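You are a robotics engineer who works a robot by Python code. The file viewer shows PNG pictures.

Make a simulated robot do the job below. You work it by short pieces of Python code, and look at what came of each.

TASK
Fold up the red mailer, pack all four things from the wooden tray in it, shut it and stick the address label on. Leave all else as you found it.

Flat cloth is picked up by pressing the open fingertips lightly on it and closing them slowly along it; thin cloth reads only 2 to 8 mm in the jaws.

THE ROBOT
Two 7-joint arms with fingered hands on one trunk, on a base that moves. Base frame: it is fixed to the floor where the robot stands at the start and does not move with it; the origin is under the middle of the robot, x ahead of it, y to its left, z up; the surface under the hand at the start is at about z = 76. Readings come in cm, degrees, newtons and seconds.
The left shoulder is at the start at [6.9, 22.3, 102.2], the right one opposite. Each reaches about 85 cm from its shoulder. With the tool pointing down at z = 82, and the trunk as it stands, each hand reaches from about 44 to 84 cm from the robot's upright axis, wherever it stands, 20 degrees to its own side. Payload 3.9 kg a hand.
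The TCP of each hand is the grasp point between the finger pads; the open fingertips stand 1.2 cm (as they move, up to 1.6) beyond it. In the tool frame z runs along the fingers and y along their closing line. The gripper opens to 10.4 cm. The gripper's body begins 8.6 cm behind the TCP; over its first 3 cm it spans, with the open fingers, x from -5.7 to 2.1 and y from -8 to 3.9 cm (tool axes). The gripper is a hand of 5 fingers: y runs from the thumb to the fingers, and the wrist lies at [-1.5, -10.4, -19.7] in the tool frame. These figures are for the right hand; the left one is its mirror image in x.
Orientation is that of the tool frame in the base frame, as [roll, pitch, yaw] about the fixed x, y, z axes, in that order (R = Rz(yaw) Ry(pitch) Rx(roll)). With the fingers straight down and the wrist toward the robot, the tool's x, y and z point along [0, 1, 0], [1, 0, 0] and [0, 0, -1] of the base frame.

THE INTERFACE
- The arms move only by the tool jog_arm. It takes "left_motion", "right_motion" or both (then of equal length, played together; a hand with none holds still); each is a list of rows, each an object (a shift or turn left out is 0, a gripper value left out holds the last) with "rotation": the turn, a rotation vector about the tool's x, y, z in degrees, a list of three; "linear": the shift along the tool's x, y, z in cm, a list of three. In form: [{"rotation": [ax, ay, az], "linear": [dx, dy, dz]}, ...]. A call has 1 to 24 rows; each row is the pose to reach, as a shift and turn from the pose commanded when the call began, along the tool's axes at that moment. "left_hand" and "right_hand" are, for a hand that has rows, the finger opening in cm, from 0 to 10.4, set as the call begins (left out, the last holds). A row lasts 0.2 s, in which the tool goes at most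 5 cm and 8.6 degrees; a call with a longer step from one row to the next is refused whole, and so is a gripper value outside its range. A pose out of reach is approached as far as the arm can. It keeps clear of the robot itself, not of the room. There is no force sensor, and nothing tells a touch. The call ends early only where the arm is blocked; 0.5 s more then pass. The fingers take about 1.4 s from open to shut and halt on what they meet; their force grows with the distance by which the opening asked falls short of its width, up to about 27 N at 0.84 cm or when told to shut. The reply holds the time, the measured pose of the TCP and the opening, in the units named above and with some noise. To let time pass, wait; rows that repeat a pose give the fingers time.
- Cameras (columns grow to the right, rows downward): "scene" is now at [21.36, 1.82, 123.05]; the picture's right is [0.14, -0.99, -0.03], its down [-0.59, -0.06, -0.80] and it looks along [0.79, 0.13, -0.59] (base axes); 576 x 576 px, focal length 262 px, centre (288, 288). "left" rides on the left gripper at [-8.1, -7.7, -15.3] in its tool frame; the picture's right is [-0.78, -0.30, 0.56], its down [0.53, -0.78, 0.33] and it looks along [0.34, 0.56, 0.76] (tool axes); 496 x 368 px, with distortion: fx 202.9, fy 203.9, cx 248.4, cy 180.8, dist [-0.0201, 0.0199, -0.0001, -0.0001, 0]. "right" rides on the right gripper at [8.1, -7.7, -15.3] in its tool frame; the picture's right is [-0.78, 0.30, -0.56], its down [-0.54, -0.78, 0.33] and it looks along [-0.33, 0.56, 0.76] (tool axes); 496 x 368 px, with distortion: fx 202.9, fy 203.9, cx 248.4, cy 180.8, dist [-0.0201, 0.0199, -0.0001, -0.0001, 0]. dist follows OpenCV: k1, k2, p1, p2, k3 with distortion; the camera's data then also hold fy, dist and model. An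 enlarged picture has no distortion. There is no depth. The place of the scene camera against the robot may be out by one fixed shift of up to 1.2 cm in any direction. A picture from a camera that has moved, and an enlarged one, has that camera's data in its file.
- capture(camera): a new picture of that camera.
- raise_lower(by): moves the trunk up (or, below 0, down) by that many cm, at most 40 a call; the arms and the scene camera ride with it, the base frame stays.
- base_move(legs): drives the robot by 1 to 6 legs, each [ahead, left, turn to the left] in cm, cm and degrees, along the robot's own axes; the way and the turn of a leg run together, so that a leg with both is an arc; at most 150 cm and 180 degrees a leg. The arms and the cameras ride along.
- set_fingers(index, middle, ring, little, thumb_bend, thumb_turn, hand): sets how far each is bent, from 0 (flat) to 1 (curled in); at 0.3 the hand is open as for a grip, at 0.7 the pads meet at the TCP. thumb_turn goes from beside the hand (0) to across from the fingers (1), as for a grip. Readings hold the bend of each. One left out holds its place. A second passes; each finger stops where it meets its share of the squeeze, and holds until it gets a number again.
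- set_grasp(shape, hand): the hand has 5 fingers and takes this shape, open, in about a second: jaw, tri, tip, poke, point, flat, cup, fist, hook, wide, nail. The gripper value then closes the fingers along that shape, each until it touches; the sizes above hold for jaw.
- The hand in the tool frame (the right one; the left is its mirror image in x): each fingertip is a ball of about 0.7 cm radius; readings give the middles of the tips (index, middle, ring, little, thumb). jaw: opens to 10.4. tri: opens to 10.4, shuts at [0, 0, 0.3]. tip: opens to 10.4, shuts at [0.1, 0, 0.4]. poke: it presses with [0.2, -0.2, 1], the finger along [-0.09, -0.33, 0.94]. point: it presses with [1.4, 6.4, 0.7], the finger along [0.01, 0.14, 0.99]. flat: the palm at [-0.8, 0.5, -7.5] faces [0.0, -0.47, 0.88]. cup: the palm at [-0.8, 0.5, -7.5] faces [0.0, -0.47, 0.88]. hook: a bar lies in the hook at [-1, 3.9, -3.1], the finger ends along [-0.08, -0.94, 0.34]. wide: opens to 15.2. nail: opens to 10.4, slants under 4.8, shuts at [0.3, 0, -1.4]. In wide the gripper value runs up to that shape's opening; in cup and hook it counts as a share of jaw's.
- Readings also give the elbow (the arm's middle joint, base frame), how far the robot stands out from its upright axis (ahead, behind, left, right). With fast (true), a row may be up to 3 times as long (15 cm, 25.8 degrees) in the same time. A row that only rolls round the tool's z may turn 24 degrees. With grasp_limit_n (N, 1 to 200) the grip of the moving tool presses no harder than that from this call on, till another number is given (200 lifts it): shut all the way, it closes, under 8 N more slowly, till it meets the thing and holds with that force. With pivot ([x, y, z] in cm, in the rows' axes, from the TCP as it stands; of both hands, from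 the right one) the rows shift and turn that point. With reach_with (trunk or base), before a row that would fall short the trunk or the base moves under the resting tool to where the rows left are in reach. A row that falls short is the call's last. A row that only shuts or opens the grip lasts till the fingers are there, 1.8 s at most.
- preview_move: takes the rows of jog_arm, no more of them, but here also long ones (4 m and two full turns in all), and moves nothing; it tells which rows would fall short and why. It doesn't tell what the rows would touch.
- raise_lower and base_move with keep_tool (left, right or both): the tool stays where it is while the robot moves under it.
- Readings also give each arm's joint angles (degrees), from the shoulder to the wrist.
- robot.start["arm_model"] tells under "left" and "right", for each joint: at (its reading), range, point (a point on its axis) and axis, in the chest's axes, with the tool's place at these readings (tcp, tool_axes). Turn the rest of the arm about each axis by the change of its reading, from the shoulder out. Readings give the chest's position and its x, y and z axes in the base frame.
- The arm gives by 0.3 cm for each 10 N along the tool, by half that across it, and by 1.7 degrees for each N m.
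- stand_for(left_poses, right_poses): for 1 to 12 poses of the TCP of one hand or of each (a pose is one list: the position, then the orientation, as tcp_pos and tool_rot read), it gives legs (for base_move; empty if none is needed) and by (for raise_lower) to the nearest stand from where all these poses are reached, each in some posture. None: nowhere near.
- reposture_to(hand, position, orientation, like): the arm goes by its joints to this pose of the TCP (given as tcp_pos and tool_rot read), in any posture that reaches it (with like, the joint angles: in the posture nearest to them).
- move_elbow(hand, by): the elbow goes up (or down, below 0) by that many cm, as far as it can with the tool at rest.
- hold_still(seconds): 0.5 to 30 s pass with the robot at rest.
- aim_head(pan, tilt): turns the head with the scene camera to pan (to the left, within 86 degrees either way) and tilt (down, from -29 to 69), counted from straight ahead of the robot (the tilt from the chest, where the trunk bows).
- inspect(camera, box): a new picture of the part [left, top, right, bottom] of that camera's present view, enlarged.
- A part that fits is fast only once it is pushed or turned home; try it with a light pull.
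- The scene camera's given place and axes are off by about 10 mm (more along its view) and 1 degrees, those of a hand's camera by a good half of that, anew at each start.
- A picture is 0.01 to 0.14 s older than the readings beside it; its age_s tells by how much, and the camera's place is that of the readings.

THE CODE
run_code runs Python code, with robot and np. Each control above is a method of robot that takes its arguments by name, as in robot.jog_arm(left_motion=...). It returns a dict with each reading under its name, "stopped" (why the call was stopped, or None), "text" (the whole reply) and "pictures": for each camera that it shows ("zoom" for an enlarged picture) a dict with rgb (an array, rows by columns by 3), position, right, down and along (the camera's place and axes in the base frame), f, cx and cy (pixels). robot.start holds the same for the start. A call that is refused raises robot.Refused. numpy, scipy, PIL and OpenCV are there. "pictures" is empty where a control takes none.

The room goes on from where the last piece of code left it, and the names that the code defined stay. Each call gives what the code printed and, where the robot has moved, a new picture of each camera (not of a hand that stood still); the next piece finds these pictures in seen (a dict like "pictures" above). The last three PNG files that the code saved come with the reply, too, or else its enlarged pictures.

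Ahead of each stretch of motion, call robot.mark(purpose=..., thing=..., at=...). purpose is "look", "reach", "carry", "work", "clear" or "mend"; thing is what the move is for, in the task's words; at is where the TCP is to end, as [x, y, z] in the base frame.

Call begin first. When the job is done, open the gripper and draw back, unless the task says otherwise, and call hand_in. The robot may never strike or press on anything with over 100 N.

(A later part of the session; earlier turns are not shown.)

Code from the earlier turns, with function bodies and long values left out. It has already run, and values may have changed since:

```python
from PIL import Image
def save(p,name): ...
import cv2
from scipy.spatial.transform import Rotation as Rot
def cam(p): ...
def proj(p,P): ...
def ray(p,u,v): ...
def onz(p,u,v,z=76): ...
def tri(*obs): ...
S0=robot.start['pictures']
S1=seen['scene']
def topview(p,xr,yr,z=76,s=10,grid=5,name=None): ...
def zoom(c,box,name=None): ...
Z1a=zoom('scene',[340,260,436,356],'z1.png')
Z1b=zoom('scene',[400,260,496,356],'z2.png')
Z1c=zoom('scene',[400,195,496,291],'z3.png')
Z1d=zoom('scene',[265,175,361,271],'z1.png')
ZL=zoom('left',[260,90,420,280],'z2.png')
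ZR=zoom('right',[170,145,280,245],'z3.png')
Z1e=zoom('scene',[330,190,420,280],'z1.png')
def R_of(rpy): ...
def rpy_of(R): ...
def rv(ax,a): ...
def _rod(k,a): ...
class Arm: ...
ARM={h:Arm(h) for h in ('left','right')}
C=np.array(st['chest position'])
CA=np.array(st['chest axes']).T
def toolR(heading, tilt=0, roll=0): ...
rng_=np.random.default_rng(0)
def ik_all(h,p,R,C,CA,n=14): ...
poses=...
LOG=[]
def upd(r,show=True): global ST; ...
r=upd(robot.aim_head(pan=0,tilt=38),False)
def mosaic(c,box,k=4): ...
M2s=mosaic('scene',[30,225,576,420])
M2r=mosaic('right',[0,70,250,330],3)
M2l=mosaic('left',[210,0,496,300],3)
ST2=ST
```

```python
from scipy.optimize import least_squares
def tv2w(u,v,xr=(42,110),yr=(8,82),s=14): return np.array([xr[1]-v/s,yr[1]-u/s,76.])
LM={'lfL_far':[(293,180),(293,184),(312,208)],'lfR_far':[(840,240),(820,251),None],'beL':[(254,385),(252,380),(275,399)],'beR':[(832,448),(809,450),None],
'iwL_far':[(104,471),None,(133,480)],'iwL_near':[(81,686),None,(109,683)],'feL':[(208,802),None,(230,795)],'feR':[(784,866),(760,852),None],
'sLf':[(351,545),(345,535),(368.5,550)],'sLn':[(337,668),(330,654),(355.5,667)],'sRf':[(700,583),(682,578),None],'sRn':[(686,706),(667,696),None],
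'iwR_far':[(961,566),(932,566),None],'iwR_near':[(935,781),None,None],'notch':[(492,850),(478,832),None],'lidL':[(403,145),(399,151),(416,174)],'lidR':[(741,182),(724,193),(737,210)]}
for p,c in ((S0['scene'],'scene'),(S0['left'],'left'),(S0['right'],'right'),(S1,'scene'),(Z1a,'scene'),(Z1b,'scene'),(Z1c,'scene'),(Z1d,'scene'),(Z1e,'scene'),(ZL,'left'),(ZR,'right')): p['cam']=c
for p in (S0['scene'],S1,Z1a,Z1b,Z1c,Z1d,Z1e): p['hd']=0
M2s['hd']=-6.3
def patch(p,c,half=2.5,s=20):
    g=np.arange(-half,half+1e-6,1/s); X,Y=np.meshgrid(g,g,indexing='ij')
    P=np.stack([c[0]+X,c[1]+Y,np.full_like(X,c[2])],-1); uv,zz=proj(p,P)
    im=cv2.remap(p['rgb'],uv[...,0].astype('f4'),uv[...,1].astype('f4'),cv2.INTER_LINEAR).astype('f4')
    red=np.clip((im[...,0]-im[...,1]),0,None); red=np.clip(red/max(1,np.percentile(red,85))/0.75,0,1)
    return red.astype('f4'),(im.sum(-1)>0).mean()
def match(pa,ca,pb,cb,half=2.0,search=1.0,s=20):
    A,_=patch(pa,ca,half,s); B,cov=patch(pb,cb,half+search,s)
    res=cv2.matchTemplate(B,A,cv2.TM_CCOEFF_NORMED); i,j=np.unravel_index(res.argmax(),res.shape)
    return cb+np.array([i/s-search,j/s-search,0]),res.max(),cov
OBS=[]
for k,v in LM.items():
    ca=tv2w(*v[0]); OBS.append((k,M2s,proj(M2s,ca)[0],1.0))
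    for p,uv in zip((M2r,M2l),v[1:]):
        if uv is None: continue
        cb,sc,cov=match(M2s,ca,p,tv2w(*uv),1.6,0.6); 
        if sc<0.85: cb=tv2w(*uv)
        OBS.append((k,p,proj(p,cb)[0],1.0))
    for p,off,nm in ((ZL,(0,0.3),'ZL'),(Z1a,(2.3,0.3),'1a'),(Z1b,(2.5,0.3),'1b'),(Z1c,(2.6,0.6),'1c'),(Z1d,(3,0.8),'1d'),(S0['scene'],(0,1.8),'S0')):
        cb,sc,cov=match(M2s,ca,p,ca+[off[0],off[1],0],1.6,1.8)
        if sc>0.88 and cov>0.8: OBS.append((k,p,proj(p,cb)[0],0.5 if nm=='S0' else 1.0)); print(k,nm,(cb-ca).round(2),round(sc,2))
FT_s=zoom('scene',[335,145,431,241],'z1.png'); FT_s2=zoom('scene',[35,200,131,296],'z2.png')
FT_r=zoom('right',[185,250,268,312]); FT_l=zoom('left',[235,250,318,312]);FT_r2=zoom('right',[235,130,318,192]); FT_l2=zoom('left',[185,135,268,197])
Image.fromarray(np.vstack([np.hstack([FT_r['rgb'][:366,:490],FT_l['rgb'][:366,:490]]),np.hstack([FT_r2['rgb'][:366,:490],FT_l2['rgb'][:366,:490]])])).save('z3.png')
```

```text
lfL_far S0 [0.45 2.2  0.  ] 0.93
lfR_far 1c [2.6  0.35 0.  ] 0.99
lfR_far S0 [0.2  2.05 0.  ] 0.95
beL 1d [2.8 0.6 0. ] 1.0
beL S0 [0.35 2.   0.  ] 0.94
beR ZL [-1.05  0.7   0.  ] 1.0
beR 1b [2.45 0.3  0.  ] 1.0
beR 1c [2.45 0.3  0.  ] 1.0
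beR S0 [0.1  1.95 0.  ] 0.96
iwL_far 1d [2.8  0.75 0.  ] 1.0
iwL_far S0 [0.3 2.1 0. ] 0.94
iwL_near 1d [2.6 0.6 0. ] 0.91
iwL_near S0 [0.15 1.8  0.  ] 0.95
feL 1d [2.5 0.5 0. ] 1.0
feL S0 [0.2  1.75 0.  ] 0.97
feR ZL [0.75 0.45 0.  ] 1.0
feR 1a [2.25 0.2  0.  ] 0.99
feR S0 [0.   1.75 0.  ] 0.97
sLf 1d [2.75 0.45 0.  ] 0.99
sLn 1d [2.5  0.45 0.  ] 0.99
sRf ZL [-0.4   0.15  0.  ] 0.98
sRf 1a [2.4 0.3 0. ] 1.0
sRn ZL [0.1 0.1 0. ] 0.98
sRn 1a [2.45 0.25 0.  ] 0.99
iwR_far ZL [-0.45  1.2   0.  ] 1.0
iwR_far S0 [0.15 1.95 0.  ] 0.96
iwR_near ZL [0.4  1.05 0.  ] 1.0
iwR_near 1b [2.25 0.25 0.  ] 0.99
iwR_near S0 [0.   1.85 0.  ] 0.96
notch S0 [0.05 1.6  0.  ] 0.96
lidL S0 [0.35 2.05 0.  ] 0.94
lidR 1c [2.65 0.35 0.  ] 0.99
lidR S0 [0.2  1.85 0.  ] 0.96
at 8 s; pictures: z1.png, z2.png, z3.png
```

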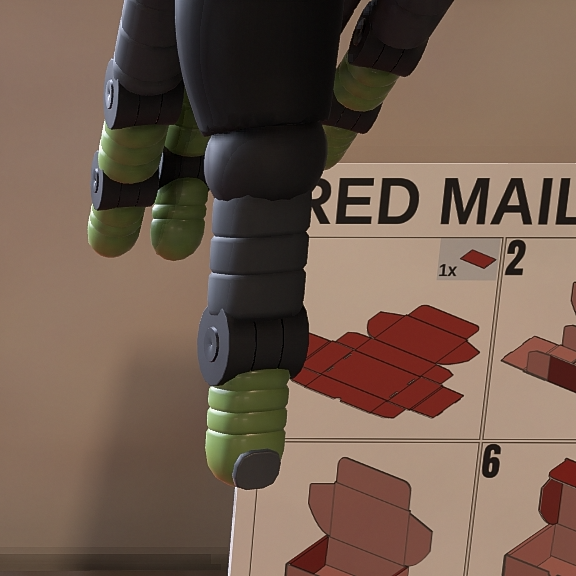

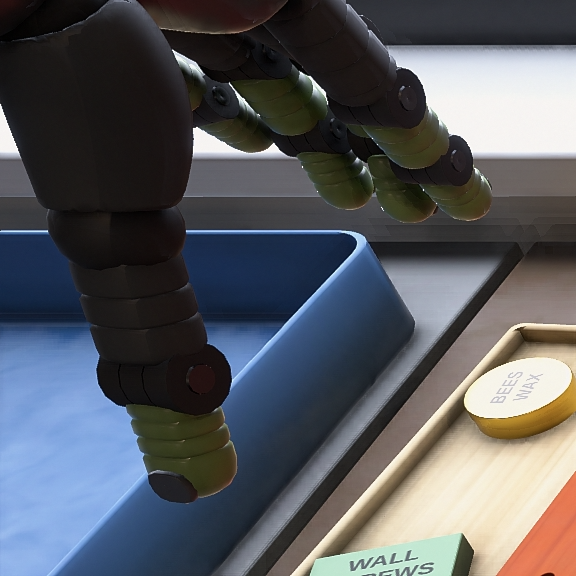

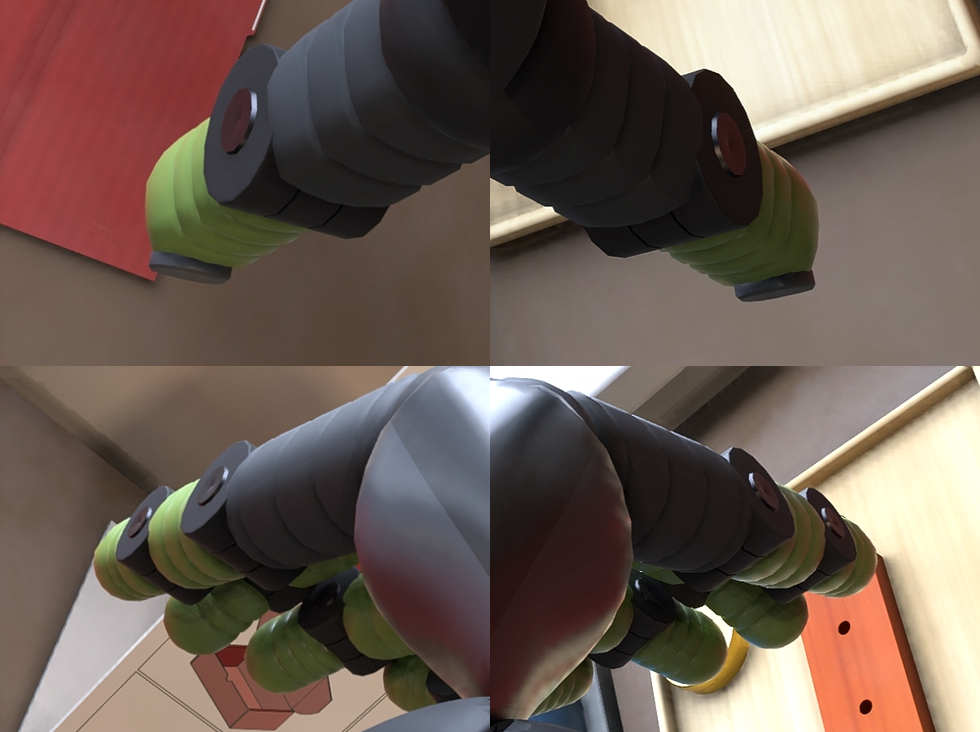

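```python
def tipsW(s,h):
    R=R_of(s[h+'_tool_rot']); return np.array(s[h+'_tcp_pos'])+np.array(s[h+'_fingertips'])@R.T
for p,c in ((FT_s,'scene'),(FT_s2,'scene'),(FT_r,'right'),(FT_r2,'right'),(FT_l,'left'),(FT_l2,'left')): p['cam']=c; p['hd']=-6.3
tr=tipsW(ST2,'right'); tl=tipsW(ST2,'left')
s1={'left_tcp_pos':[50.74,31.24,96.46],'left_tool_rot':[-179.8,0.1,90.1],'left_fingertips':ST2['left_fingertips']}; tl1=tipsW(s1,'left')
KN=[(FT_s,tr[0],(113,232)),(FT_s,tr[1],(178,234)),(FT_s,tr[4],(245,448)),(FT_s2,tl[0],(463,193)),(FT_s2,tl[1],(407,194)),(FT_s2,tl[2],(343,181)),(FT_s2,tl[4],(194,457)),
(Z1e,tl1[4],(121,450)),(Z1e,tl1[0],(412,251)),(Z1e,tl1[1],(356,239)),(Z1e,tl1[2],(306,211)),
(FT_r,tr[4],(203,203)),(FT_l,tl[4],(272,222)),(FT_r2,tr[0],(133,196)),(FT_r2,tr[1],(203,251)),(FT_r2,tr[2],(284,289)),(FT_l2,tl[0],(349,194)),(FT_l2,tl[1],(280,247)),(FT_l2,tl[2],(200,284))]
def corr(p,cal):
    c=cal[p['cam']]; B=np.array([p['right'],p['down'],p['along']]).T
    q=dict(p); B2=B@Rot.from_rotvec(np.radians(c[:3])).as_matrix()
    q['position']=np.array(p['position'])+B@c[3:6]
    if p['cam']=='scene': q['position']=q['position']+rv([0,0,1],p.get('hd',-6.3))@c[6:9]
    q['right'],q['down'],q['along']=B2.T; return q
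names=list(LM)
def unpack(x): return {'scene':x[:9],'left':x[9:15],'right':x[15:21]},x[21],x[22:22+2*len(names)].reshape(-1,2)
EXTRA=[]
def resid(x,parts=False):
    cal,z,L=unpack(x); r=[];r2=[]; cache={}
    def cc(p):
        if id(p) not in cache: cache[id(p)]=corr(p,cal)
        return cache[id(p)]
    for k,p,uv,w in OBS:
        u,d=proj(cc(p),np.r_[L[names.index(k)],z]); r+=list((u-uv)/p['f']*d/0.07*w)
    for p,P,uv in KN:
        u,d=proj(cc(p),P); r2+=list((u-np.array(uv))/p['f']*d/0.08)
    pr=np.r_[x[:3]/0.7,x[3:6]/0.7,x[6:9]/0.6,x[9:12]/0.4,x[12:15]/0.4,x[15:18]/0.4,x[18:21]/0.4,(z-76.3)/1.]
    if parts: return np.array(r),np.array(r2),pr
    return np.r_[r,r2,pr]
x0=np.r_[np.zeros(21),76.3,np.array([tv2w(*LM[k][0])[:2] for k in names]).ravel()]
sol=least_squares(resid,x0,loss='soft_l1',f_scale=1.5); CAL,ZT,L=unpack(sol.x)
a,b,c=resid(sol.x,True); print('rms',a.std()*0.07,b.std()*0.08); print((b*0.08).reshape(-1,2).round(2).tolist())
cov=np.linalg.inv(sol.jac.T@sol.jac); print('z',ZT,np.sqrt(cov[21,21]))
for k in CAL: print(k,CAL[k].round(2))
LW=dict(zip(names,L)); 
for k in LW: print(k,LW[k].round(2))
```

```text
rms 0.027192080248660332 0.0619878770161143
[[-0.01, -0.11], [-0.01, -0.16], [-0.04, -0.03], [-0.02, 0.02], [-0.07, -0.05], [-0.03, 0.03], [0.01, 0.11], [0.11, 0.1], [0.08, 0.11], [0.07, -0.02], [0.02, 0.05], [0.04, -0.06], [-0.02, -0.02], [-0.04, 0.01], [0.03, -0.04], [-0.03, 0.1], [0.02, 0.1], [-0.07, -0.0], [0.01, 0.08]]
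z 76.43525328774882 0.05027837811461795
scene [-0.25 -0.07  0.16 -1.03 -0.35  3.17 -0.   -0.81 -0.33]
left [ 0.09 -0.34  0.06 -0.7   0.09  0.02]
right [ 0.21 -0.09 -0.54  0.15  0.53  0.51]
lfL_far [95.61 60.39]
lfR_far [91.36 23.46]
beL [81.84 63.06]
beR [77.39 24.  ]
iwL_far [76.1  73.29]
iwL_near [61.59 74.9 ]
feL [53.69 66.27]
feR [49.2 27.2]
sLf [71.09 56.49]
sLn [62.76 57.48]
sRf [68.32 32.91]
sRn [60.05 33.84]
iwR_far [69.41 15.3 ]
iwR_near [54.91 17.03]
notch [50.37 46.99]
lidL [97.96 52.95]
lidR [95.33 30.11]
at 8 s; pictures: none, as the robot has not moved
```

```python
def resid(x,parts=False):
    cal,z,L=unpack(x); r=[];r2=[]; cache={}
    def cc(p):
        if id(p) not in cache: cache[id(p)]=corr(p,cal)
        return cache[id(p)]
    for k,p,uv,w in OBS:
        u,d=proj(cc(p),np.r_[L[names.index(k)],z]); r+=list((u-uv)/p['f']*d/0.05*w)
    for p,P,uv in KN:
        u,d=proj(cc(p),P); r2+=list((u-np.array(uv))/p['f']*d/0.07)
    pr=np.r_[x[:3]/0.7,x[3:6]/[1,1,2.5],x[6:9]/0.6,x[9:12]/0.5,x[12:15]/0.6,x[15:18]/0.5,x[18:21]/0.6,(z-76.3)/1.]
    if parts: return np.array(r),np.array(r2),pr
    return np.r_[r,r2,pr]
sol=least_squares(resid,sol.x,loss='soft_l1',f_scale=1.5); CAL,ZT,L=unpack(sol.x); LW=dict(zip(names,L))
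a,b,c=resid(sol.x,True); print('rms',a.std()*0.05,b.std()*0.07,'z',ZT)
for k in CAL: print(k,CAL[k].round(2))
ctr=np.mean([LW[k] for k in ('sLf','sLn','sRf','sRn')],0)
dv=(LW['iwL_far']+LW['iwL_near']-LW['iwR_far']-LW['iwR_near']); BH=np.degrees(np.arctan2(dv[1],dv[0]))-90
print(ctr,BH)
# work frame F: origin on the table under the base panel's middle, u ahead, v left
TZ=ZT-0.32
FO=np.r_[ctr,TZ]; FR=rv([0,0,1],BH)
def W(p): return FO+np.asarray(p,float)@FR.T
def F(P): return (np.asarray(P,float)-FO)@FR
def camF(p,c=None):
    p=dict(p)
    if c: p['cam']=c
    if 'hd' not in p: p['hd']=ST['robot x, y, heading'][2]
    q=corr(p,CAL); q['position']=F(q['position'])
    for k in ('right','down','along'): q[k]=q[k]@FR
    return q
for k in LW: print(k,F(np.r_[LW[k],ZT]).round(2))
M2sF=camF(M2s)
topview(M2sF,(-24,44),(-34,34),z=0.32,s=15,grid=2,name='t0.png'); topview(M2sF,(-14,40),(26,66),z=2,s=18,grid=2,name='t1.png');
```

```text
rms 0.025818861561579826 0.06532809476502231 z 76.4340146554488
scene [-0.27 -0.05  0.17 -1.03 -0.42  3.15 -0.03 -0.8  -0.38]
left [ 0.09 -0.34  0.09 -0.69  0.08  0.02]
right [ 0.21 -0.1  -0.54  0.15  0.54  0.52]
[65.55074781 45.18185772] -6.590555975538649
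lfL_far [28.11 18.55  0.32]
lfR_far [ 28.12 -18.62   0.32]
beL [14.13 19.63  0.32]
beR [ 14.19 -19.69   0.32]
iwL_far [ 7.26 29.13  0.32]
iwL_near [-7.35 29.07  0.32]
feL [-14.21  19.59   0.32]
feR [-14.18 -19.73   0.32]
sLf [ 4.2  11.87  0.32]
sLn [-4.19 11.9   0.32]
sRf [  4.16 -11.87   0.32]
sRn [ -4.17 -11.9    0.32]
iwR_far [  7.26 -29.24   0.32]
iwR_near [ -7.35 -29.18   0.32]
notch [-15.29   0.05   0.32]
lidL [31.29 11.43  0.32]
lidR [ 31.29 -11.55   0.32]
at 8 s; pictures: t0.png, t1.png
```

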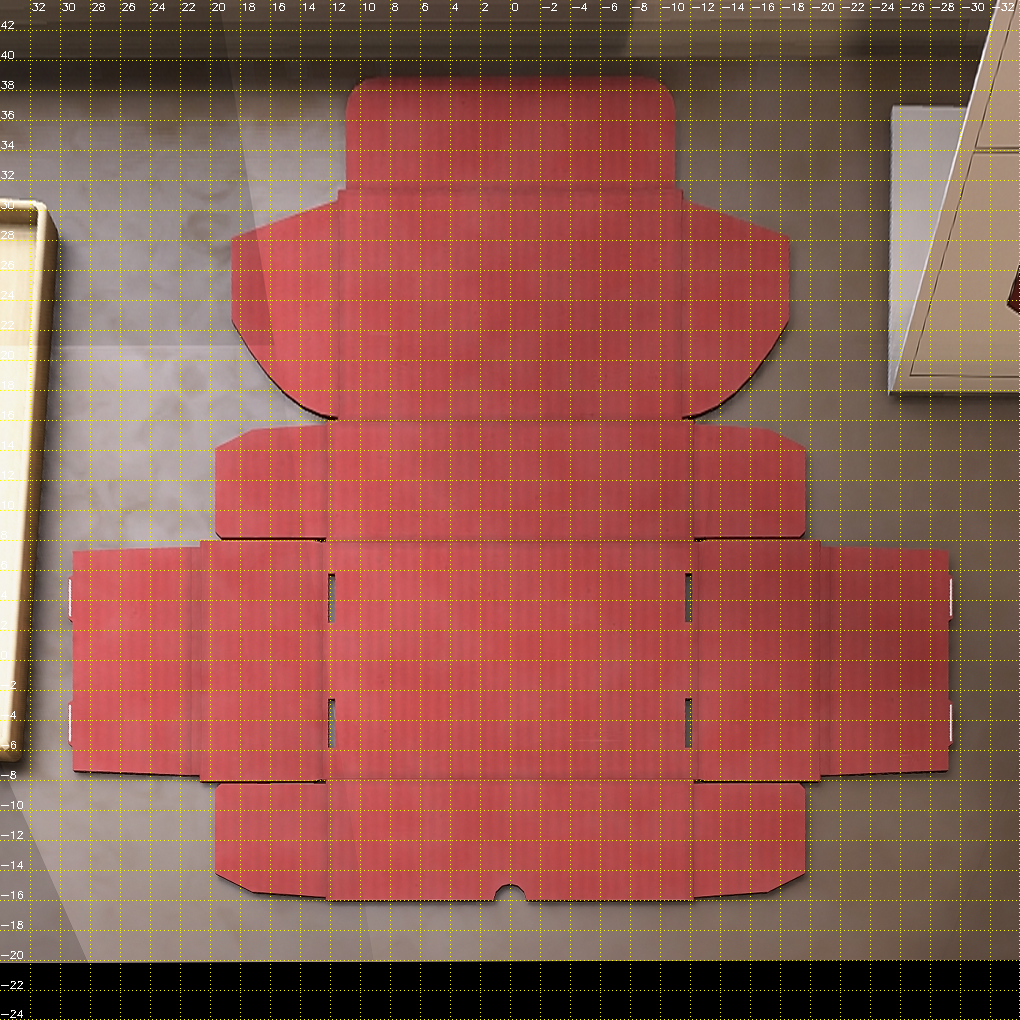

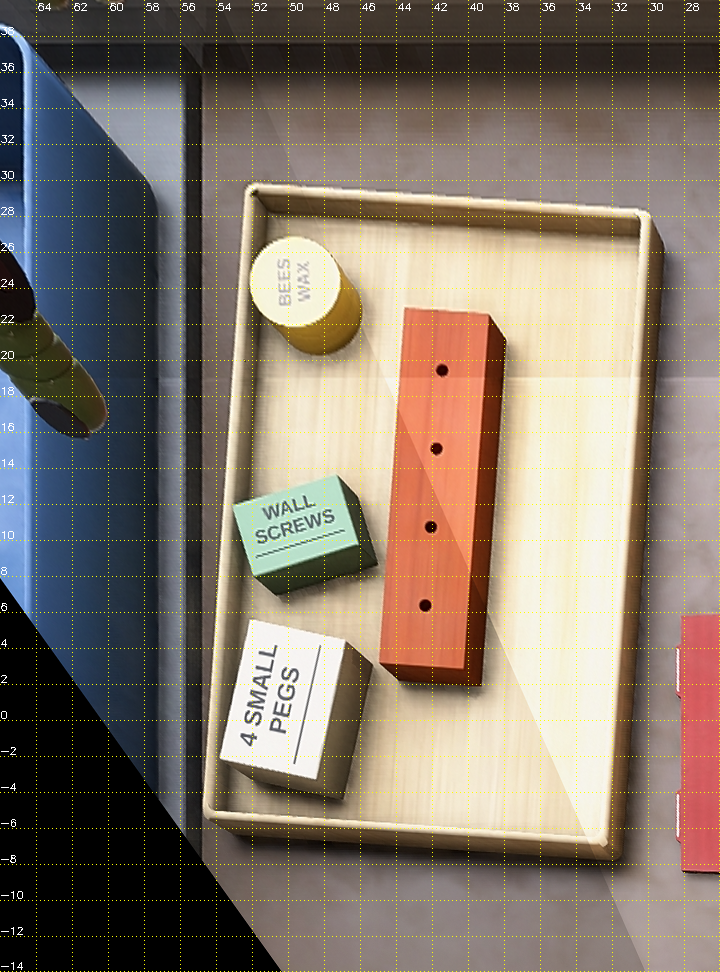

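```python
a=zoom('scene',[250,180,346,276],'z1.png'); b=zoom('right',[185,70,268,132],'z2.png')
SILL=(a,b)
# rough capsule model of the right hand (tool frame); left is mirrored in x
def hand_caps(tips,h):
    m=np.array([1,1,1.]) if h=='right' else np.array([-1,1,1.])
    t=np.array(tips)*m
    Wc=np.array([-1.5,-10.44,-19.72]); fa=np.array([0,.6,.8])
    caps=[(Wc,Wc+fa*3,4.6),(Wc+fa*3,Wc+fa*9,3.3),(np.array([8.6,-8.6,-16.5]),np.array([8.6,-8.6,-16.5]),3.0),(np.array([8,-9,-17.]),Wc+fa*5,1.2)]
    K=[np.array(k) for k in ([0.9,2.2,-7.6],[-1.0,2.4,-7.6],[-2.8,2.1,-7.8],[-4.6,1.5,-8.2])]
    for i,k in enumerate(K):
        caps.append((Wc+fa*10+[ (k[0]+1.5)*0.6,0,0],k,1.7))
        L=9.3 if i<3 else 8.; d=t[i]-k; n=np.linalg.norm(d); o=np.cross([1,0,0],d/n)*-1
        bul=np.sqrt(max(0,(L/2)**2-(n/2)**2)); mid=k+d/2+o*bul*0.9
        caps+=[(k,mid,1.0),(mid,t[i],0.8)]
    tb=np.array([0.2,-3.6,-10.]); tm=t[4]+(tb-t[4])*0.5+[0,-0.7,0]
    caps+=[(tb,tm,1.6),(tm,t[4],0.85)]
    return [(a*m,b*m,r) for a,b,r in caps]
def draw_caps(p,caps,im=None,col=(0,255,255)):
    im=p['rgb'].copy() if im is None else im
    for a,b,r in caps:
        (ua,za),(ub,zb)=proj(p,a),proj(p,b)
        if min(za,zb)<3: continue
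        cv2.line(im,tuple(int(x) for x in ua),tuple(int(x) for x in ub),col,1)
        for u,z in ((ua,za),(ub,zb)): cv2.circle(im,tuple(int(x) for x in u),int(p['f']*r/z),col,1)
    return im
def poseF(h,s=None):
    s=s or ST; return F(s[h+'_tcp_pos']),FR.T@R_of(s[h+'_tool_rot'])
def capsF(h,p=None,R=None,tips=None):
    if p is None: p,R=poseF(h)
    return [(p+R@a,p+R@b,r) for a,b,r in hand_caps(tips if tips is not None else ST[h+'_fingertips'],h)]
z=camF(zoom('scene',[0,0,576,576]),'scene'); z2=camF(zoom('scene',[290,0,576,286]),'scene'); z3=camF(zoom('scene',[0,110,190,300]),'scene')
Image.fromarray(np.hstack([draw_caps(z2,capsF('right')),draw_caps(z3,capsF('left'))])).save('z3.png')
```

```text
at 8 s; pictures: z1.png, z2.png, z3.png
```

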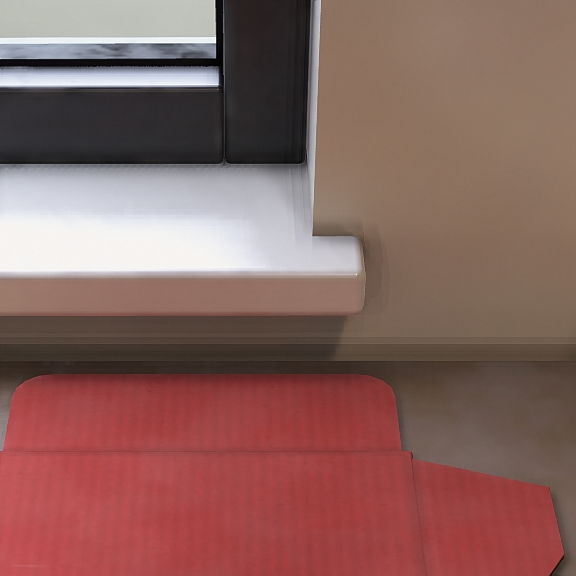

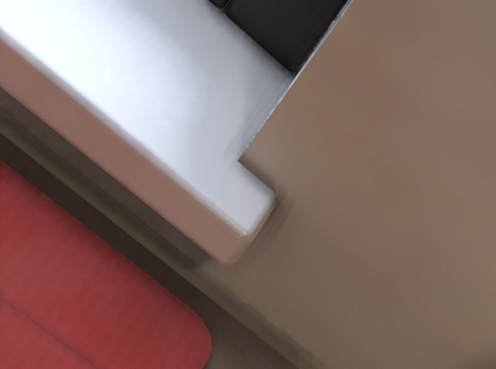

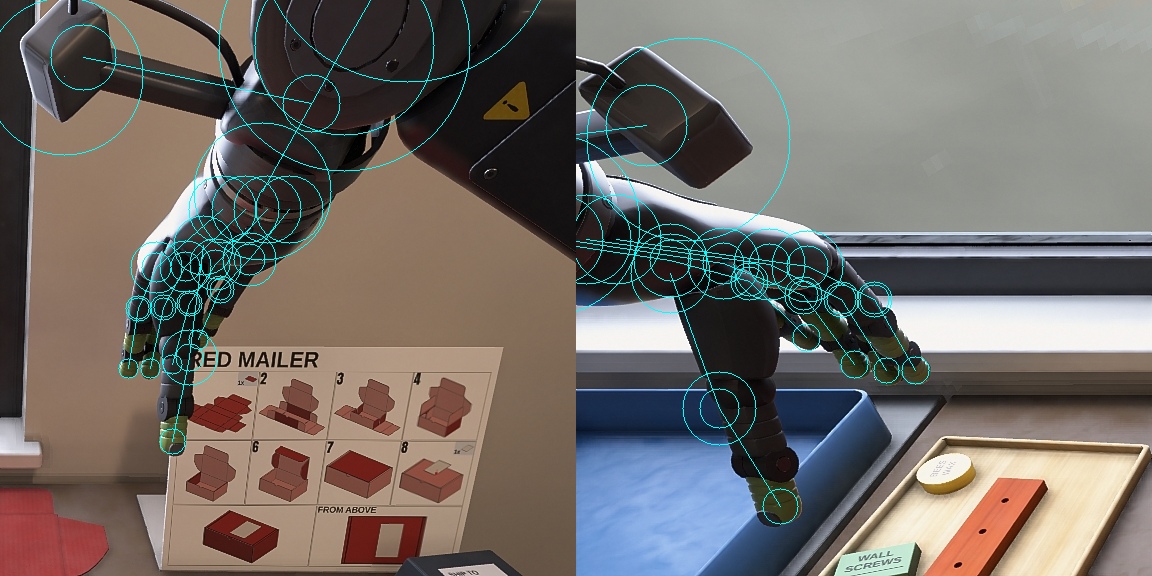

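```python
sa,sb=camF(SILL[0],'scene'),camF(SILL[1],'right')
print('sill top',tri((sa,362,274),(sb,248,235)),'bottom',tri((sa,360,313),(sb,230,264)),'wall',tri((sa,313,236),(sb,237,162)))
pR,RR=poseF('right'); fs,fr,fr2=camF(FT_s),camF(FT_r),camF(FT_r2)
for nm,o in dict(thIP=((fs,212,345),(fr,238,122)),PIP=((fs,110,95),(fr2,213,121)),DIP=((fs,96,180),(fr2,141,157)),nail=((fs,257,469),(fr,190,270)),thtip=((fs,245,448),(fr,203,203))).items():
    X,e=tri(*o); print(nm,(RR.T@(X-pR)).round(2),e)
print('table edge',onz(camF(zoom('scene',[0,0,576,576]),'scene'),288,426,0))
for h in ('left','right'): print(h,poseF(h)[0])
print('chest',F(ST['chest position']))
```

```text
sill top (array([39.29221203, -8.8350362 ,  6.64181505]), [0.07, 0.07]) bottom (array([39.86219593, -8.99738617,  3.77039657]), [0.02, 0.02]) wall (array([42.52263834, -6.27142519,  7.17009266]), [0.01, 0.01])
thIP [ 0.98 -5.35 -1.8 ] [0.01, 0.01]
PIP [ 1.61  4.46 -3.47] [0.02, 0.02]
DIP [ 1.41  5.28 -1.13] [0.02, 0.02]
nail [-0.12 -6.68  0.28] [0.02, 0.02]
thtip [ 0.02 -5.98  0.21] [0.02, 0.02]
table edge [-21.02442027  -1.65696397   0.        ]
left [-4.99453145 29.36898199 28.30598534]
right [ -2.43704211 -12.80619256  35.81598534]
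chest [-55.74115853  -2.07316075  35.24598534]
at 8 s; pictures: 056_zoom.png
```

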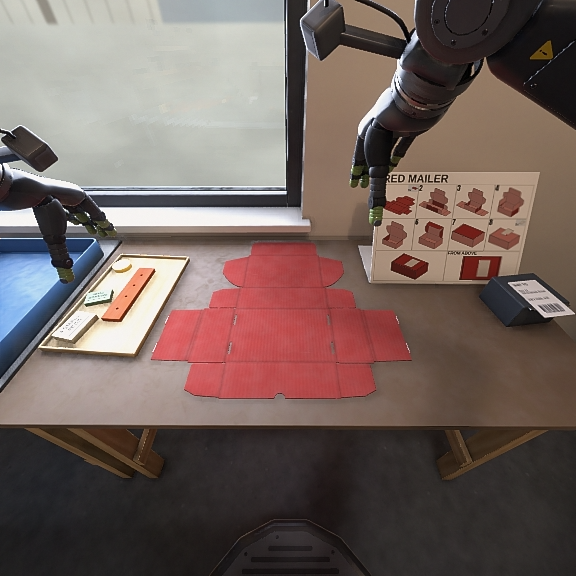

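```python
from scipy.spatial.transform import Slerp
from scipy.interpolate import PchipInterpolator
CMD={}
def sync(h=None):
    for k in ([h] if h else ['left','right']): CMD[k]=poseF(k)
def ang(Ra,Rb): return np.degrees(np.linalg.norm(Rot.from_matrix(Ra.T@Rb).as_rotvec()))
def dense(start,wps,smooth=True):
    P=[start[0]]+[np.asarray(w[0],float) for w in wps]; Rs=[start[1]]+[w[1] for w in wps]
    d=[0]+[max(np.linalg.norm(P[i+1]-P[i]),ang(Rs[i],Rs[i+1])*0.5,1e-3) for i in range(len(P)-1)]
    s=np.cumsum(d); t=np.linspace(0,s[-1],400)
    pp=PchipInterpolator(s,np.array(P))(t) if (smooth and len(P)>2) else np.stack([np.interp(t,s,np.array(P)[:,k]) for k in range(3)],1)
    return pp,Slerp(s,Rot.from_matrix(Rs))(np.clip(t,0,s[-1]))
def cost(pp,rr,v,w):
    dp=np.linalg.norm(np.diff(pp,axis=0),axis=1); da=np.degrees((rr[:-1].inv()*rr[1:]).magnitude())
    return np.r_[0,np.cumsum(np.maximum(np.maximum(dp/v,da/w),1e-9))]
def sample(pp,rr,c,n,ease=True):
    w=np.ones(n)
    if ease and n>=5: w[0]=0.6; w[-1]=0.45; w[-2]=0.8
    f=np.cumsum(w)/w.sum()*c[-1]; idx=np.clip(np.interp(f,c,np.arange(len(c))),0,len(c)-1)
    pos=np.stack([np.interp(idx,np.arange(len(c)),pp[:,k]) for k in range(3)],1)
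    rot=Slerp(np.arange(len(c)),rr)(idx).as_matrix()
    return list(zip(pos,rot))
def plan(left=None,right=None,v=4.0,w=7.5,smooth=True,ease=True,start=None):
    D={}
    for h,wp in (('left',left),('right',right)):
        if wp is None: continue
        pp,rr=dense((start or CMD)[h],wp,smooth); D[h]=(pp,rr,cost(pp,rr,v,w))
    n=max(1,int(np.ceil(max(d[2][-1] for d in D.values()))))
    if ease and n>=4: n+=2
    return {h:sample(*d,n,ease) for h,d in D.items()}
def rows_of(h,seq):
    p0,R0=CMD[h]
    return [{'linear':[round(float(x),3) for x in R0.T@(p-p0)],'rotation':[round(float(x),3) for x in np.degrees(Rot.from_matrix(R0.T@R).as_rotvec())]} for p,R in seq]
def preview(pl):
    n=len(next(iter(pl.values()))); idx=np.unique(np.linspace(0,n-1,min(n,24)).round().astype(int))
    r=robot.preview_move(**{h+'_motion':rows_of(h,[pl[h][i] for i in idx]) for h in pl}); print(n,'rows;',r['text'][:900]); return r
def run(pl,lw=None,rw=None,show=True,**kw):
    n=len(next(iter(pl.values()))); k=int(np.ceil(n/24)); cuts=np.linspace(0,n,k+1).round().astype(int)
    for a,b in zip(cuts[:-1],cuts[1:]):
        args={h+'_motion':rows_of(h,pl[h][a:b]) for h in pl}
        if a==0:
            if lw is not None: args['left_hand']=lw
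            if rw is not None: args['right_hand']=rw
        r=robot.jog_arm(**args,**kw); upd(r,False); LOG.append(r['text'])
        for h in pl: CMD[h]=pl[h][b-1]
        if r['stopped']: print('STOPPED',r['stopped']); print(r['text'][:1500]); break
    extra=[l for l in r['text'].split('\n') if not any(l.startswith(x) for x in ('time_s','left_','right_','trunk travel','robot x','stands out','chest','head pan'))]
    if extra: print('EXTRA',extra)
    if show: state(list(pl))
    return r
def tipsF(h): 
    p,R=poseF(h); return p+np.array(ST[h+'_fingertips'])@R.T
def state(hs=('left','right')):
    for h in hs:
        p,R=poseF(h); print(h,'t',ST['time_s'],'F',p.round(2),'err',(p-CMD[h][0]).round(2),'%.1f deg'%ang(R,CMD[h][1]),'w',ST[h+'_width'],'q',ST[h+'_joint angles'],'elbowF',F(ST[h+'_elbow']).round(0))
        print('   tipsF',tipsF(h).round(2).tolist(),'tool',ST[h+'_fingertips'])
def at(pt,R,off): return (np.asarray(pt,float)-R@np.asarray(off,float),R)
def mark(purpose,thing,p): robot.mark(purpose=purpose,thing=thing,at=[round(float(x),1) for x in W(p)])
def simq(h,seq,q0=None,step=1):
    C=np.array(ST['chest position']); CA=np.array(ST['chest axes']).T; q=np.array(ST[h+'_joint angles'] if q0 is None else q0,float); out=[]
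    for p,R in seq[::step]+[seq[-1]]:
        q,e=ARM[h].ik(CA.T@(W(p)-C),CA.T@FR@R,q); P=ARM[h].fk(q,True)[2]; out.append((q,e,F(C+CA@P[3])))
    return out
def seg_d(a,b,c,d):
    t=np.linspace(0,1,7)[:,None]; A=a+(b-a)*t; B=c+(d-c)*t
    return np.linalg.norm(A[:,None]-B[None],axis=-1).min()
def hand_gap(cl,cr): return min(seg_d(a,b,c,d)-r-s for a,b,r in cl for c,d,s in cr)
sync()
Lh=(np.array([-1,7,5.]),toolR(-65,0)); Rh=(np.array([-18.5,-6,6.]),toolR(15,25))
pl=plan(left=[Lh],right=[Rh]); preview(pl)
for h in pl: print(h,[x.round(0) if hasattr(x,'round') else x for x in simq(h,pl[h])[-1]])
print(hand_gap(capsF('left',*Lh),capsF('right',*Rh)))
```

```text
11 rows; right hand would fall short: row 10, 11 (row 10: joint 3, 5 at its end (1 is at the shoulder); short by 1.0 cm and 1.0 degrees; another posture of the arm reaches the last pose; with reach_with the robot looks for a place from which the rows are in reach)
left fingertips at the last pose, as now bent (base frame): [[66.4, 46.3, 81.1], [68.0, 46.8, 81.0], [69.6, 47.2, 81.4], [71.0, 48.0, 83.2], [63.2, 57.6, 81.1]]
right fingertips at the last pose, as now bent (base frame): [[51.5, 42.4, 84.3], [51.9, 40.7, 84.2], [52.0, 39.0, 84.6], [51.3, 37.4, 86.2], [41.1, 40.2, 79.4]]
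left [array([ 53.,  23., -38.,  85.,  64., -78., -29.]), np.float64(0.0), array([-29.,  32.,  15.])]
right [array([ 115.,   -3., -145.,  139., -162.,   92.,  -28.]), np.float64(1.0), array([-21., -22.,  44.])]
13.376201851684785
at 8 s; pictures: scene
```

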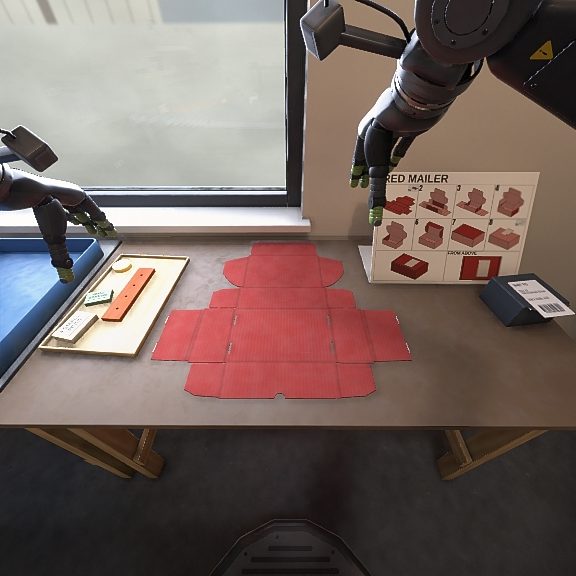

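```python
def family(h,p,R,n=30):
    C=np.array(ST['chest position']); CA=np.array(ST['chest axes']).T; a=ARM[h]; out=[]
    for i in range(n):
        q0=np.array([rng_.uniform(0,110),rng_.uniform(0,70),rng_.uniform(-90,20),100,rng_.uniform(-40,90),-80,rng_.uniform(-60,60)])
        q,e=a.ik(CA.T@(W(p)-C),CA.T@FR@R,q0)
        if e<0.1 and q[5]<0: out.append((F(C+CA@a.fk(q,True)[2][3]),q,np.minimum(q-a.rng[:,0],a.rng[:,1]-q).min()))
    return sorted(out,key=lambda o:o[0][2])
def showfam(h,p,R,k=4):
    o=family(h,p,R)
    for i in np.unique(np.linspace(0,len(o)-1,k).astype(int)) if o else []: print('   el',o[i][0].round(0),'q',o[i][1].round(0),'m',round(o[i][2]))
    if not o: print('   none')
for k,(t,(hd,ti)) in poses.items():
    R=toolR(hd,ti); print(k); showfam('right',*at(t,R,[0,-6,.2]))
print('Rh'); showfam('right',*Rh)
```

```text
front scoop
   el [-54. -26.   2.] q [ -2.   5. -38. 123. -40. -47.  36.] m 21
   el [-58. -21.   3.] q [ -8.  -5. -31. 123. -35. -39.  22.] m 18
   el [-46. -34.   4.] q [ 14.  19. -55. 123. -42. -62.  57.] m 21
   el [-34. -39.  11.] q [ 43.  29. -85. 123. -36. -81.  82.] m 21
front over
   el [-37. -17.   7.] q [ 29. -12. -21. 103. -13. -73.  10.] m 11
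   el [-32. -27.   9.] q [ 40.   6. -39. 103.  -3. -77.  33.] m 29
   el [-29. -32.  13.] q [ 50.  16. -53. 103.   4. -76.  48.] m 39
   el [-24. -36.  21.] q [ 68.  24. -76. 103.  14. -73.  70.] m 41
back ear
   el [-24. -30.  18.] q [ 61.   9.   7.  27.  78. -70. -92.] m 25
   el [-24. -31.  19.] q [ 61.  13.  -9.  27.  94. -66. -92.] m 25
   el [-24. -33.  19.] q [ 62.  17. -26.  27. 110. -62. -93.] m 25
   el [-24. -34.  20.] q [ 65.  20. -46.  27. 131. -58. -96.] m 25
wing front
   el [-52. -24.   2.] q [  1.  -0.  -5. 119.  -9. -38.   8.] m 23
   el [-52. -14.   4.] q [  1. -19.   7. 119.   6. -38. -24.] m 4
   el [-47. -40.   6.] q [ 11.  30. -30. 119. -26. -50.  55.] m 25
   el [-35. -49.  21.] q [ 55.  51. -87. 119. -27. -70.  99.] m 25
pinch side
   el [-27. -25.  14.] q [  52.    1.   -7.   68.   45. -105.  -69.] m 10
   el [-26. -33.  17.] q [ 58.  17. -34.  68.  72. -90. -60.] m 25
   el [-25. -35.  19.] q [ 63.  22. -47.  68.  82. -83. -58.] m 32
   el [-23. -39.  31.] q [ 88.  30. -96.  68. 120. -58. -63.] m 44
hold
   el [-29. -19.  12.] q [ 48. -10.  -3.  66.  28. -93. -61.] m 13
   el [-26. -28.  15.] q [ 54.   9. -36.  66.  59. -78. -46.] m 32
   el [-25. -31.  18.] q [ 61.  15. -51.  66.  72. -69. -41.] m 38
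   el [-23. -34.  23.] q [ 71.  20. -74.  66.  89. -57. -39.] m 43
lid
   el [-22. -26.  21.] q [ 68.   2.   5.  57.  63. -77. -55.] m 25
   el [-22. -31.  22.] q [ 68.  12. -13.  57.  79. -67. -52.] m 35
   el [-23. -34.  23.] q [ 71.  18. -27.  57.  92. -60. -51.] m 41
   el [-23. -38.  28.] q [ 79.  27. -53.  57. 117. -47. -55.] m 47
Rh
   el [-55. -27.   2.] q [ -3.   7. -36. 139. -20. -69.  18.] m 5
   el [-59. -22.   3.] q [-10.  -3. -30. 139. -19. -65.   6.] m 5
   el [-46. -37.   5.] q [ 15.  24. -53. 139. -20. -79.  44.] m 5
   el [-28. -41.  20.] q [  65.   35. -102.  139.  -11.  -92.   90.] m 5
at 8 s; pictures: none, as the robot has not moved
```

```python
Rp=(np.array([-15.5,-6.5,13.]),toolR(15,25))
o=family('right',*Rp); best=min(o,key=lambda x:abs(x[0][2]-18)); print(best)
mark('reach','red mailer front wall',Rp[0])
r=upd(robot.reposture_to(hand='right',position=W(Rp[0]).round(2).tolist(),orientation=rpy_of(FR@Rp[1]).round(2).tolist(),like=best[1].round(0).tolist()),False); print(r['stopped'])
r=upd(robot.set_grasp(shape='nail',hand='right'),False)
CMD['right']=Rp; state(); print(ST['right_bend'])
```

```text
(array([-29.91609509, -41.36408907,  17.37848792]), array([ 55.63251165,  34.59949204, -74.13980558, 141.93879531,
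         1.20125354, -93.24965864,  69.9457969 ]), np.float64(2.061204694638974))
None
left t 14.7 F [-4.98 29.37 28.32] err [0.01 0.   0.01] 0.0 deg w 10.38 q [65.9, 45.4, -19.9, 108.3, 52.8, -110.4, 28.6] elbowF [-31.  43.  25.]
   tipsF [[0.8, 28.79, 28.04], [0.97, 30.57, 27.98], [0.97, 32.22, 28.32], [0.68, 33.72, 30.23], [-10.91, 29.33, 28.1]] tool [[-0.62, 5.78, 0.27], [1.16, 5.96, 0.34], [2.81, 5.97, 0.01], [4.32, 5.69, -1.9], [0.0, -5.93, 0.22]]
right t 14.7 F [-15.46  -6.54  12.97] err [ 0.04 -0.04 -0.03] 0.1 deg w 10.33 q [57.9, 35.0, -76.4, 142.3, 1.6, -93.6, 72.1] elbowF [-29. -42.  18.]
   tipsF [[-10.25, -5.01, 15.14], [-17.28, -8.02, 16.97], [-17.53, -9.64, 17.33], [-17.59, -10.97, 17.82], [-20.56, -7.88, 10.29]] tool [[0.14, 5.84, 0.32], [-0.97, -0.25, -4.53], [-2.47, -0.69, -5.13], [-3.74, -0.85, -5.74], [0.02, -5.91, 0.2]]
[0.31, 0.92, 0.93, 0.93, 0.3, 0.97]
at 15 s; pictures: scene, right
```

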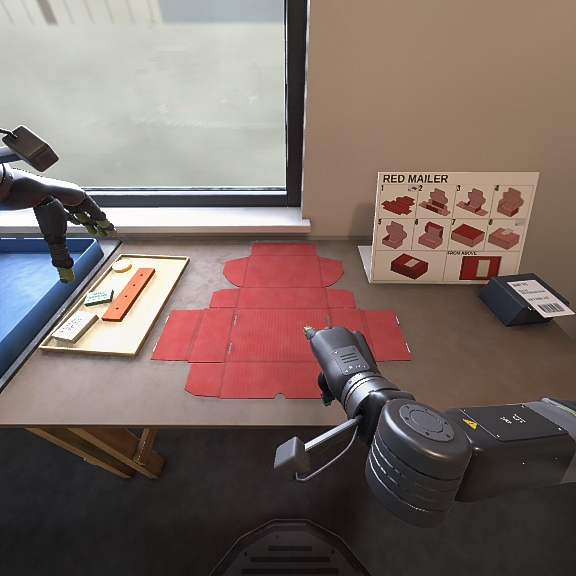

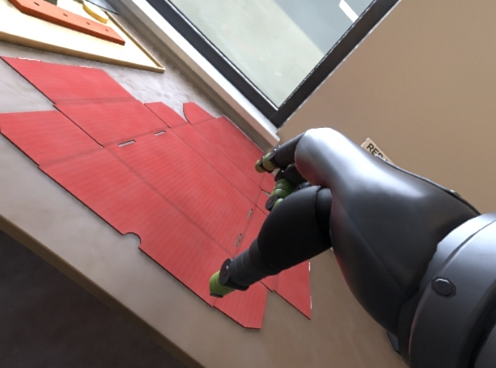

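```python
Lh=(np.array([0.3,6.5,1.9]),toolR(-65,0)); Rh=(np.array([-16,-6,4.5]),toolR(10,35))
pl=plan(left=[(np.array([-1,12,10.]),toolR(-55,0)),Lh],right=[Rh]); preview(pl)
mark('reach','red mailer base, to hold it down',Lh[0])
run(pl,lw=6,rw=3.5)
print(ST['right_bend'])
N1=zoom('right',[200,170,324,262],'z1.png'); N2=zoom('left',[180,190,345,312],'z2.png'); N3=zoom('scene',[230,290,374,434],'z3.png')
```

```text
12 rows; every row is in reach
left fingertips at the last pose, as now bent (base frame): [[67.6, 45.7, 78.0], [69.2, 46.1, 77.9], [70.9, 46.5, 78.3], [72.2, 47.3, 80.1], [64.5, 57.0, 78.0]]
right fingertips at the last pose, as now bent (base frame): [[53.9, 41.4, 83.7], [46.2, 40.0, 84.1], [45.6, 38.3, 84.5], [45.2, 37.1, 84.8], [44.3, 40.8, 77.1]]
EXTRA ["left joints allow a turn about the tool's z of: [70.0, -140.0]", "right joints allow a turn about the tool's z of: [80.0, -120.0]"]
left t 18.4 F [-0.02  6.19  2.18] err [-0.32 -0.31  0.28] 0.4 deg w 5.93 q [53.6, 23.7, -43.5, 80.3, 65.8, -71.9, -30.8] elbowF [-28.  32.  16.]
   tipsF [[0.99, 2.61, 1.77], [2.6, 3.34, 1.82], [3.98, 3.85, 2.21], [5.54, 4.37, 3.37], [-1.66, 9.64, 1.78]] tool [[-0.6, 3.67, 0.43], [1.17, 3.69, 0.38], [2.63, 3.81, -0.01], [4.26, 4.01, -1.17], [-0.02, -3.83, 0.37]]
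right t 18.4 F [-15.95  -5.97   4.61] err [0.05 0.03 0.11] 0.1 deg w 3.49 q [45.0, 34.1, -90.2, 132.0, -31.8, -87.5, 83.0] elbowF [-34. -41.  13.]
   tipsF [[-14.72, -5.66, 7.26], [-18.76, -7.44, 8.2], [-19.08, -9.11, 8.64], [-19.42, -10.33, 9.14], [-18.91, -6.43, 4.39]] tool [[0.1, 2.56, -1.45], [-0.95, -0.41, -4.68], [-2.53, -0.66, -5.39], [-3.67, -0.82, -6.12], [0.07, -2.57, -1.54]]
[0.68, 0.93, 0.95, 0.96, 0.47, 1.0]
at 18 s; pictures: scene, right, left, z1.png, z2.png, z3.png
```

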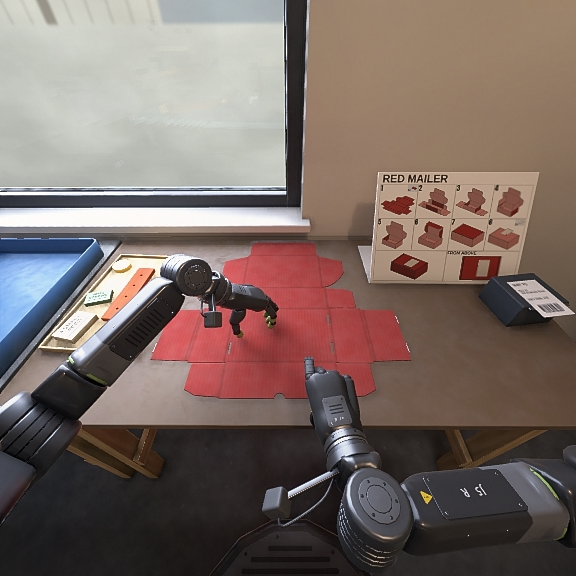

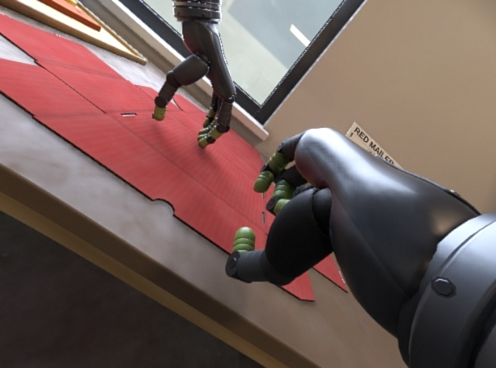

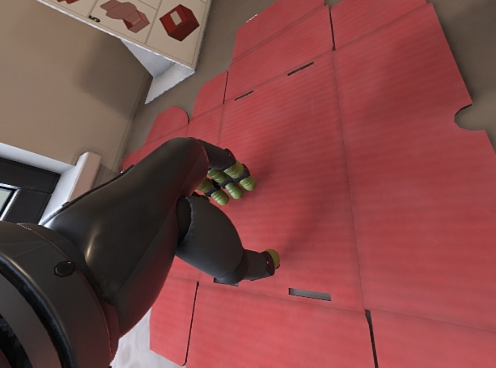

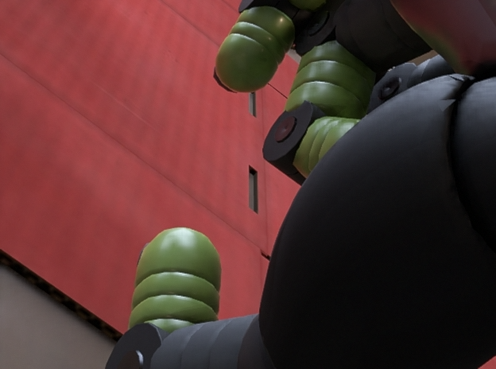

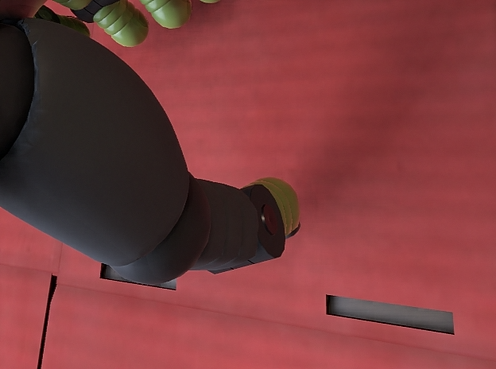

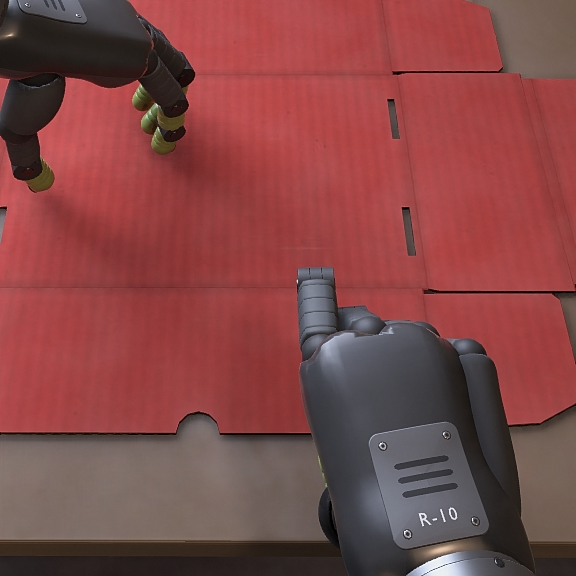

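```python
sync()
def onplane(p,u,v,P0,n):
    o,d=ray(p,u,v); return o+d*((np.asarray(P0)-o)@n)/(d@n)
pR,RR=poseF('right'); n1=camF(N1,'right'); N4=zoom('right',[205,210,288,290],'z1.png'); n4=camF(N4,'right')
N5=zoom('right',[235,140,318,202],'z2.png')
print(proj(n1,tipsF('right')[4])[0],proj(n4,tipsF('right')[4])[0],proj(camF(N5,'right'),tipsF('right')[0])[0])
X=onplane(camF(seen['right'],'right'),231.5,265,pR+RR@[0.97,0,0],RR[:,0]); print('IP',RR.T@(X-pR))
```

```text
[182.70362098 269.94486872] [244.33359372 126.99044886] [164.28967491 264.81688306]
IP [ 0.97       -5.00886104 -2.53391599]
at 18 s; pictures: z1.png, z2.png
```

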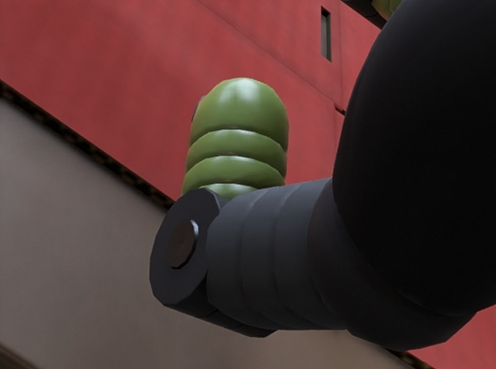

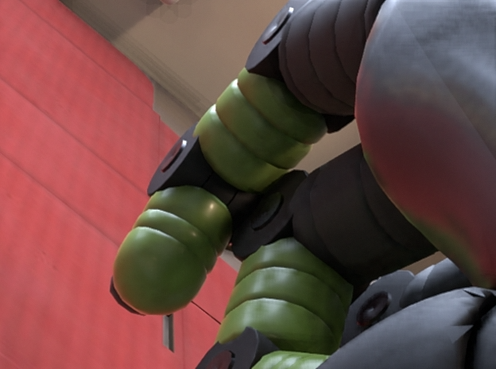

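```python
TH=np.array([0.07,-2.57,-1.54])
pL,RL=CMD['left']
Rs=toolR(5,10)
pl=plan(left=[(pL+[0,0,-0.95],RL)],right=[at([-17.8,-6.2,1.15],Rs,TH)],v=2); preview(pl)
mark('reach','red mailer front wall',pl['right'][-1][0])
run(pl)
zoom('right',[190,200,314,292],'z1.png');
```

```text
6 rows; every row is in reach
left fingertips at the last pose, as now bent (base frame): [[66.9, 47.7, 76.9], [68.5, 48.2, 76.9], [70.1, 48.6, 77.3], [71.7, 48.9, 78.5], [65.1, 55.0, 77.0]]
right fingertips at the last pose, as now bent (base frame): [[52.1, 41.0, 77.9], [48.7, 40.0, 80.6], [48.2, 38.4, 81.4], [47.8, 37.3, 82.0], [47.1, 41.1, 77.1]]
EXTRA ["left joints allow a turn about the tool's z of: [70.0, -140.0]", "right joints allow a turn about the tool's z of: [30.0, -270.0]"]
left t 20.0 F [0.11 6.13 1.33] err [ 0.13 -0.06  0.1 ] 0.1 deg w 5.95 q [53.0, 23.5, -43.6, 79.6, 65.6, -71.1, -31.6] elbowF [-29.  32.  16.]
   tipsF [[1.13, 2.55, 0.92], [2.62, 3.33, 0.96], [4.11, 3.8, 1.36], [5.67, 4.32, 2.52], [-1.54, 9.59, 0.93]] tool [[-0.6, 3.67, 0.43], [1.08, 3.6, 0.39], [2.63, 3.81, -0.01], [4.26, 4.01, -1.17], [-0.02, -3.83, 0.37]]
right t 20.0 F [-15.16  -6.11   0.13] err [-0.15 -0.09  0.05] 0.3 deg w 3.49 q [48.2, 28.9, -78.8, 124.7, 1.8, -92.4, 77.2] elbowF [-31. -38.  14.]
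   tipsF [[-12.9, -5.82, 1.99], [-16.29, -7.14, 4.67], [-16.52, -8.75, 5.33], [-16.71, -9.9, 6.03], [-17.95, -6.27, 1.2]] tool [[0.1, 2.56, -1.45], [-0.95, -0.41, -4.68], [-2.53, -0.66, -5.39], [-3.67, -0.82, -6.12], [0.07, -2.57, -1.54]]
at 20 s; pictures: scene, right, left, z1.png
```

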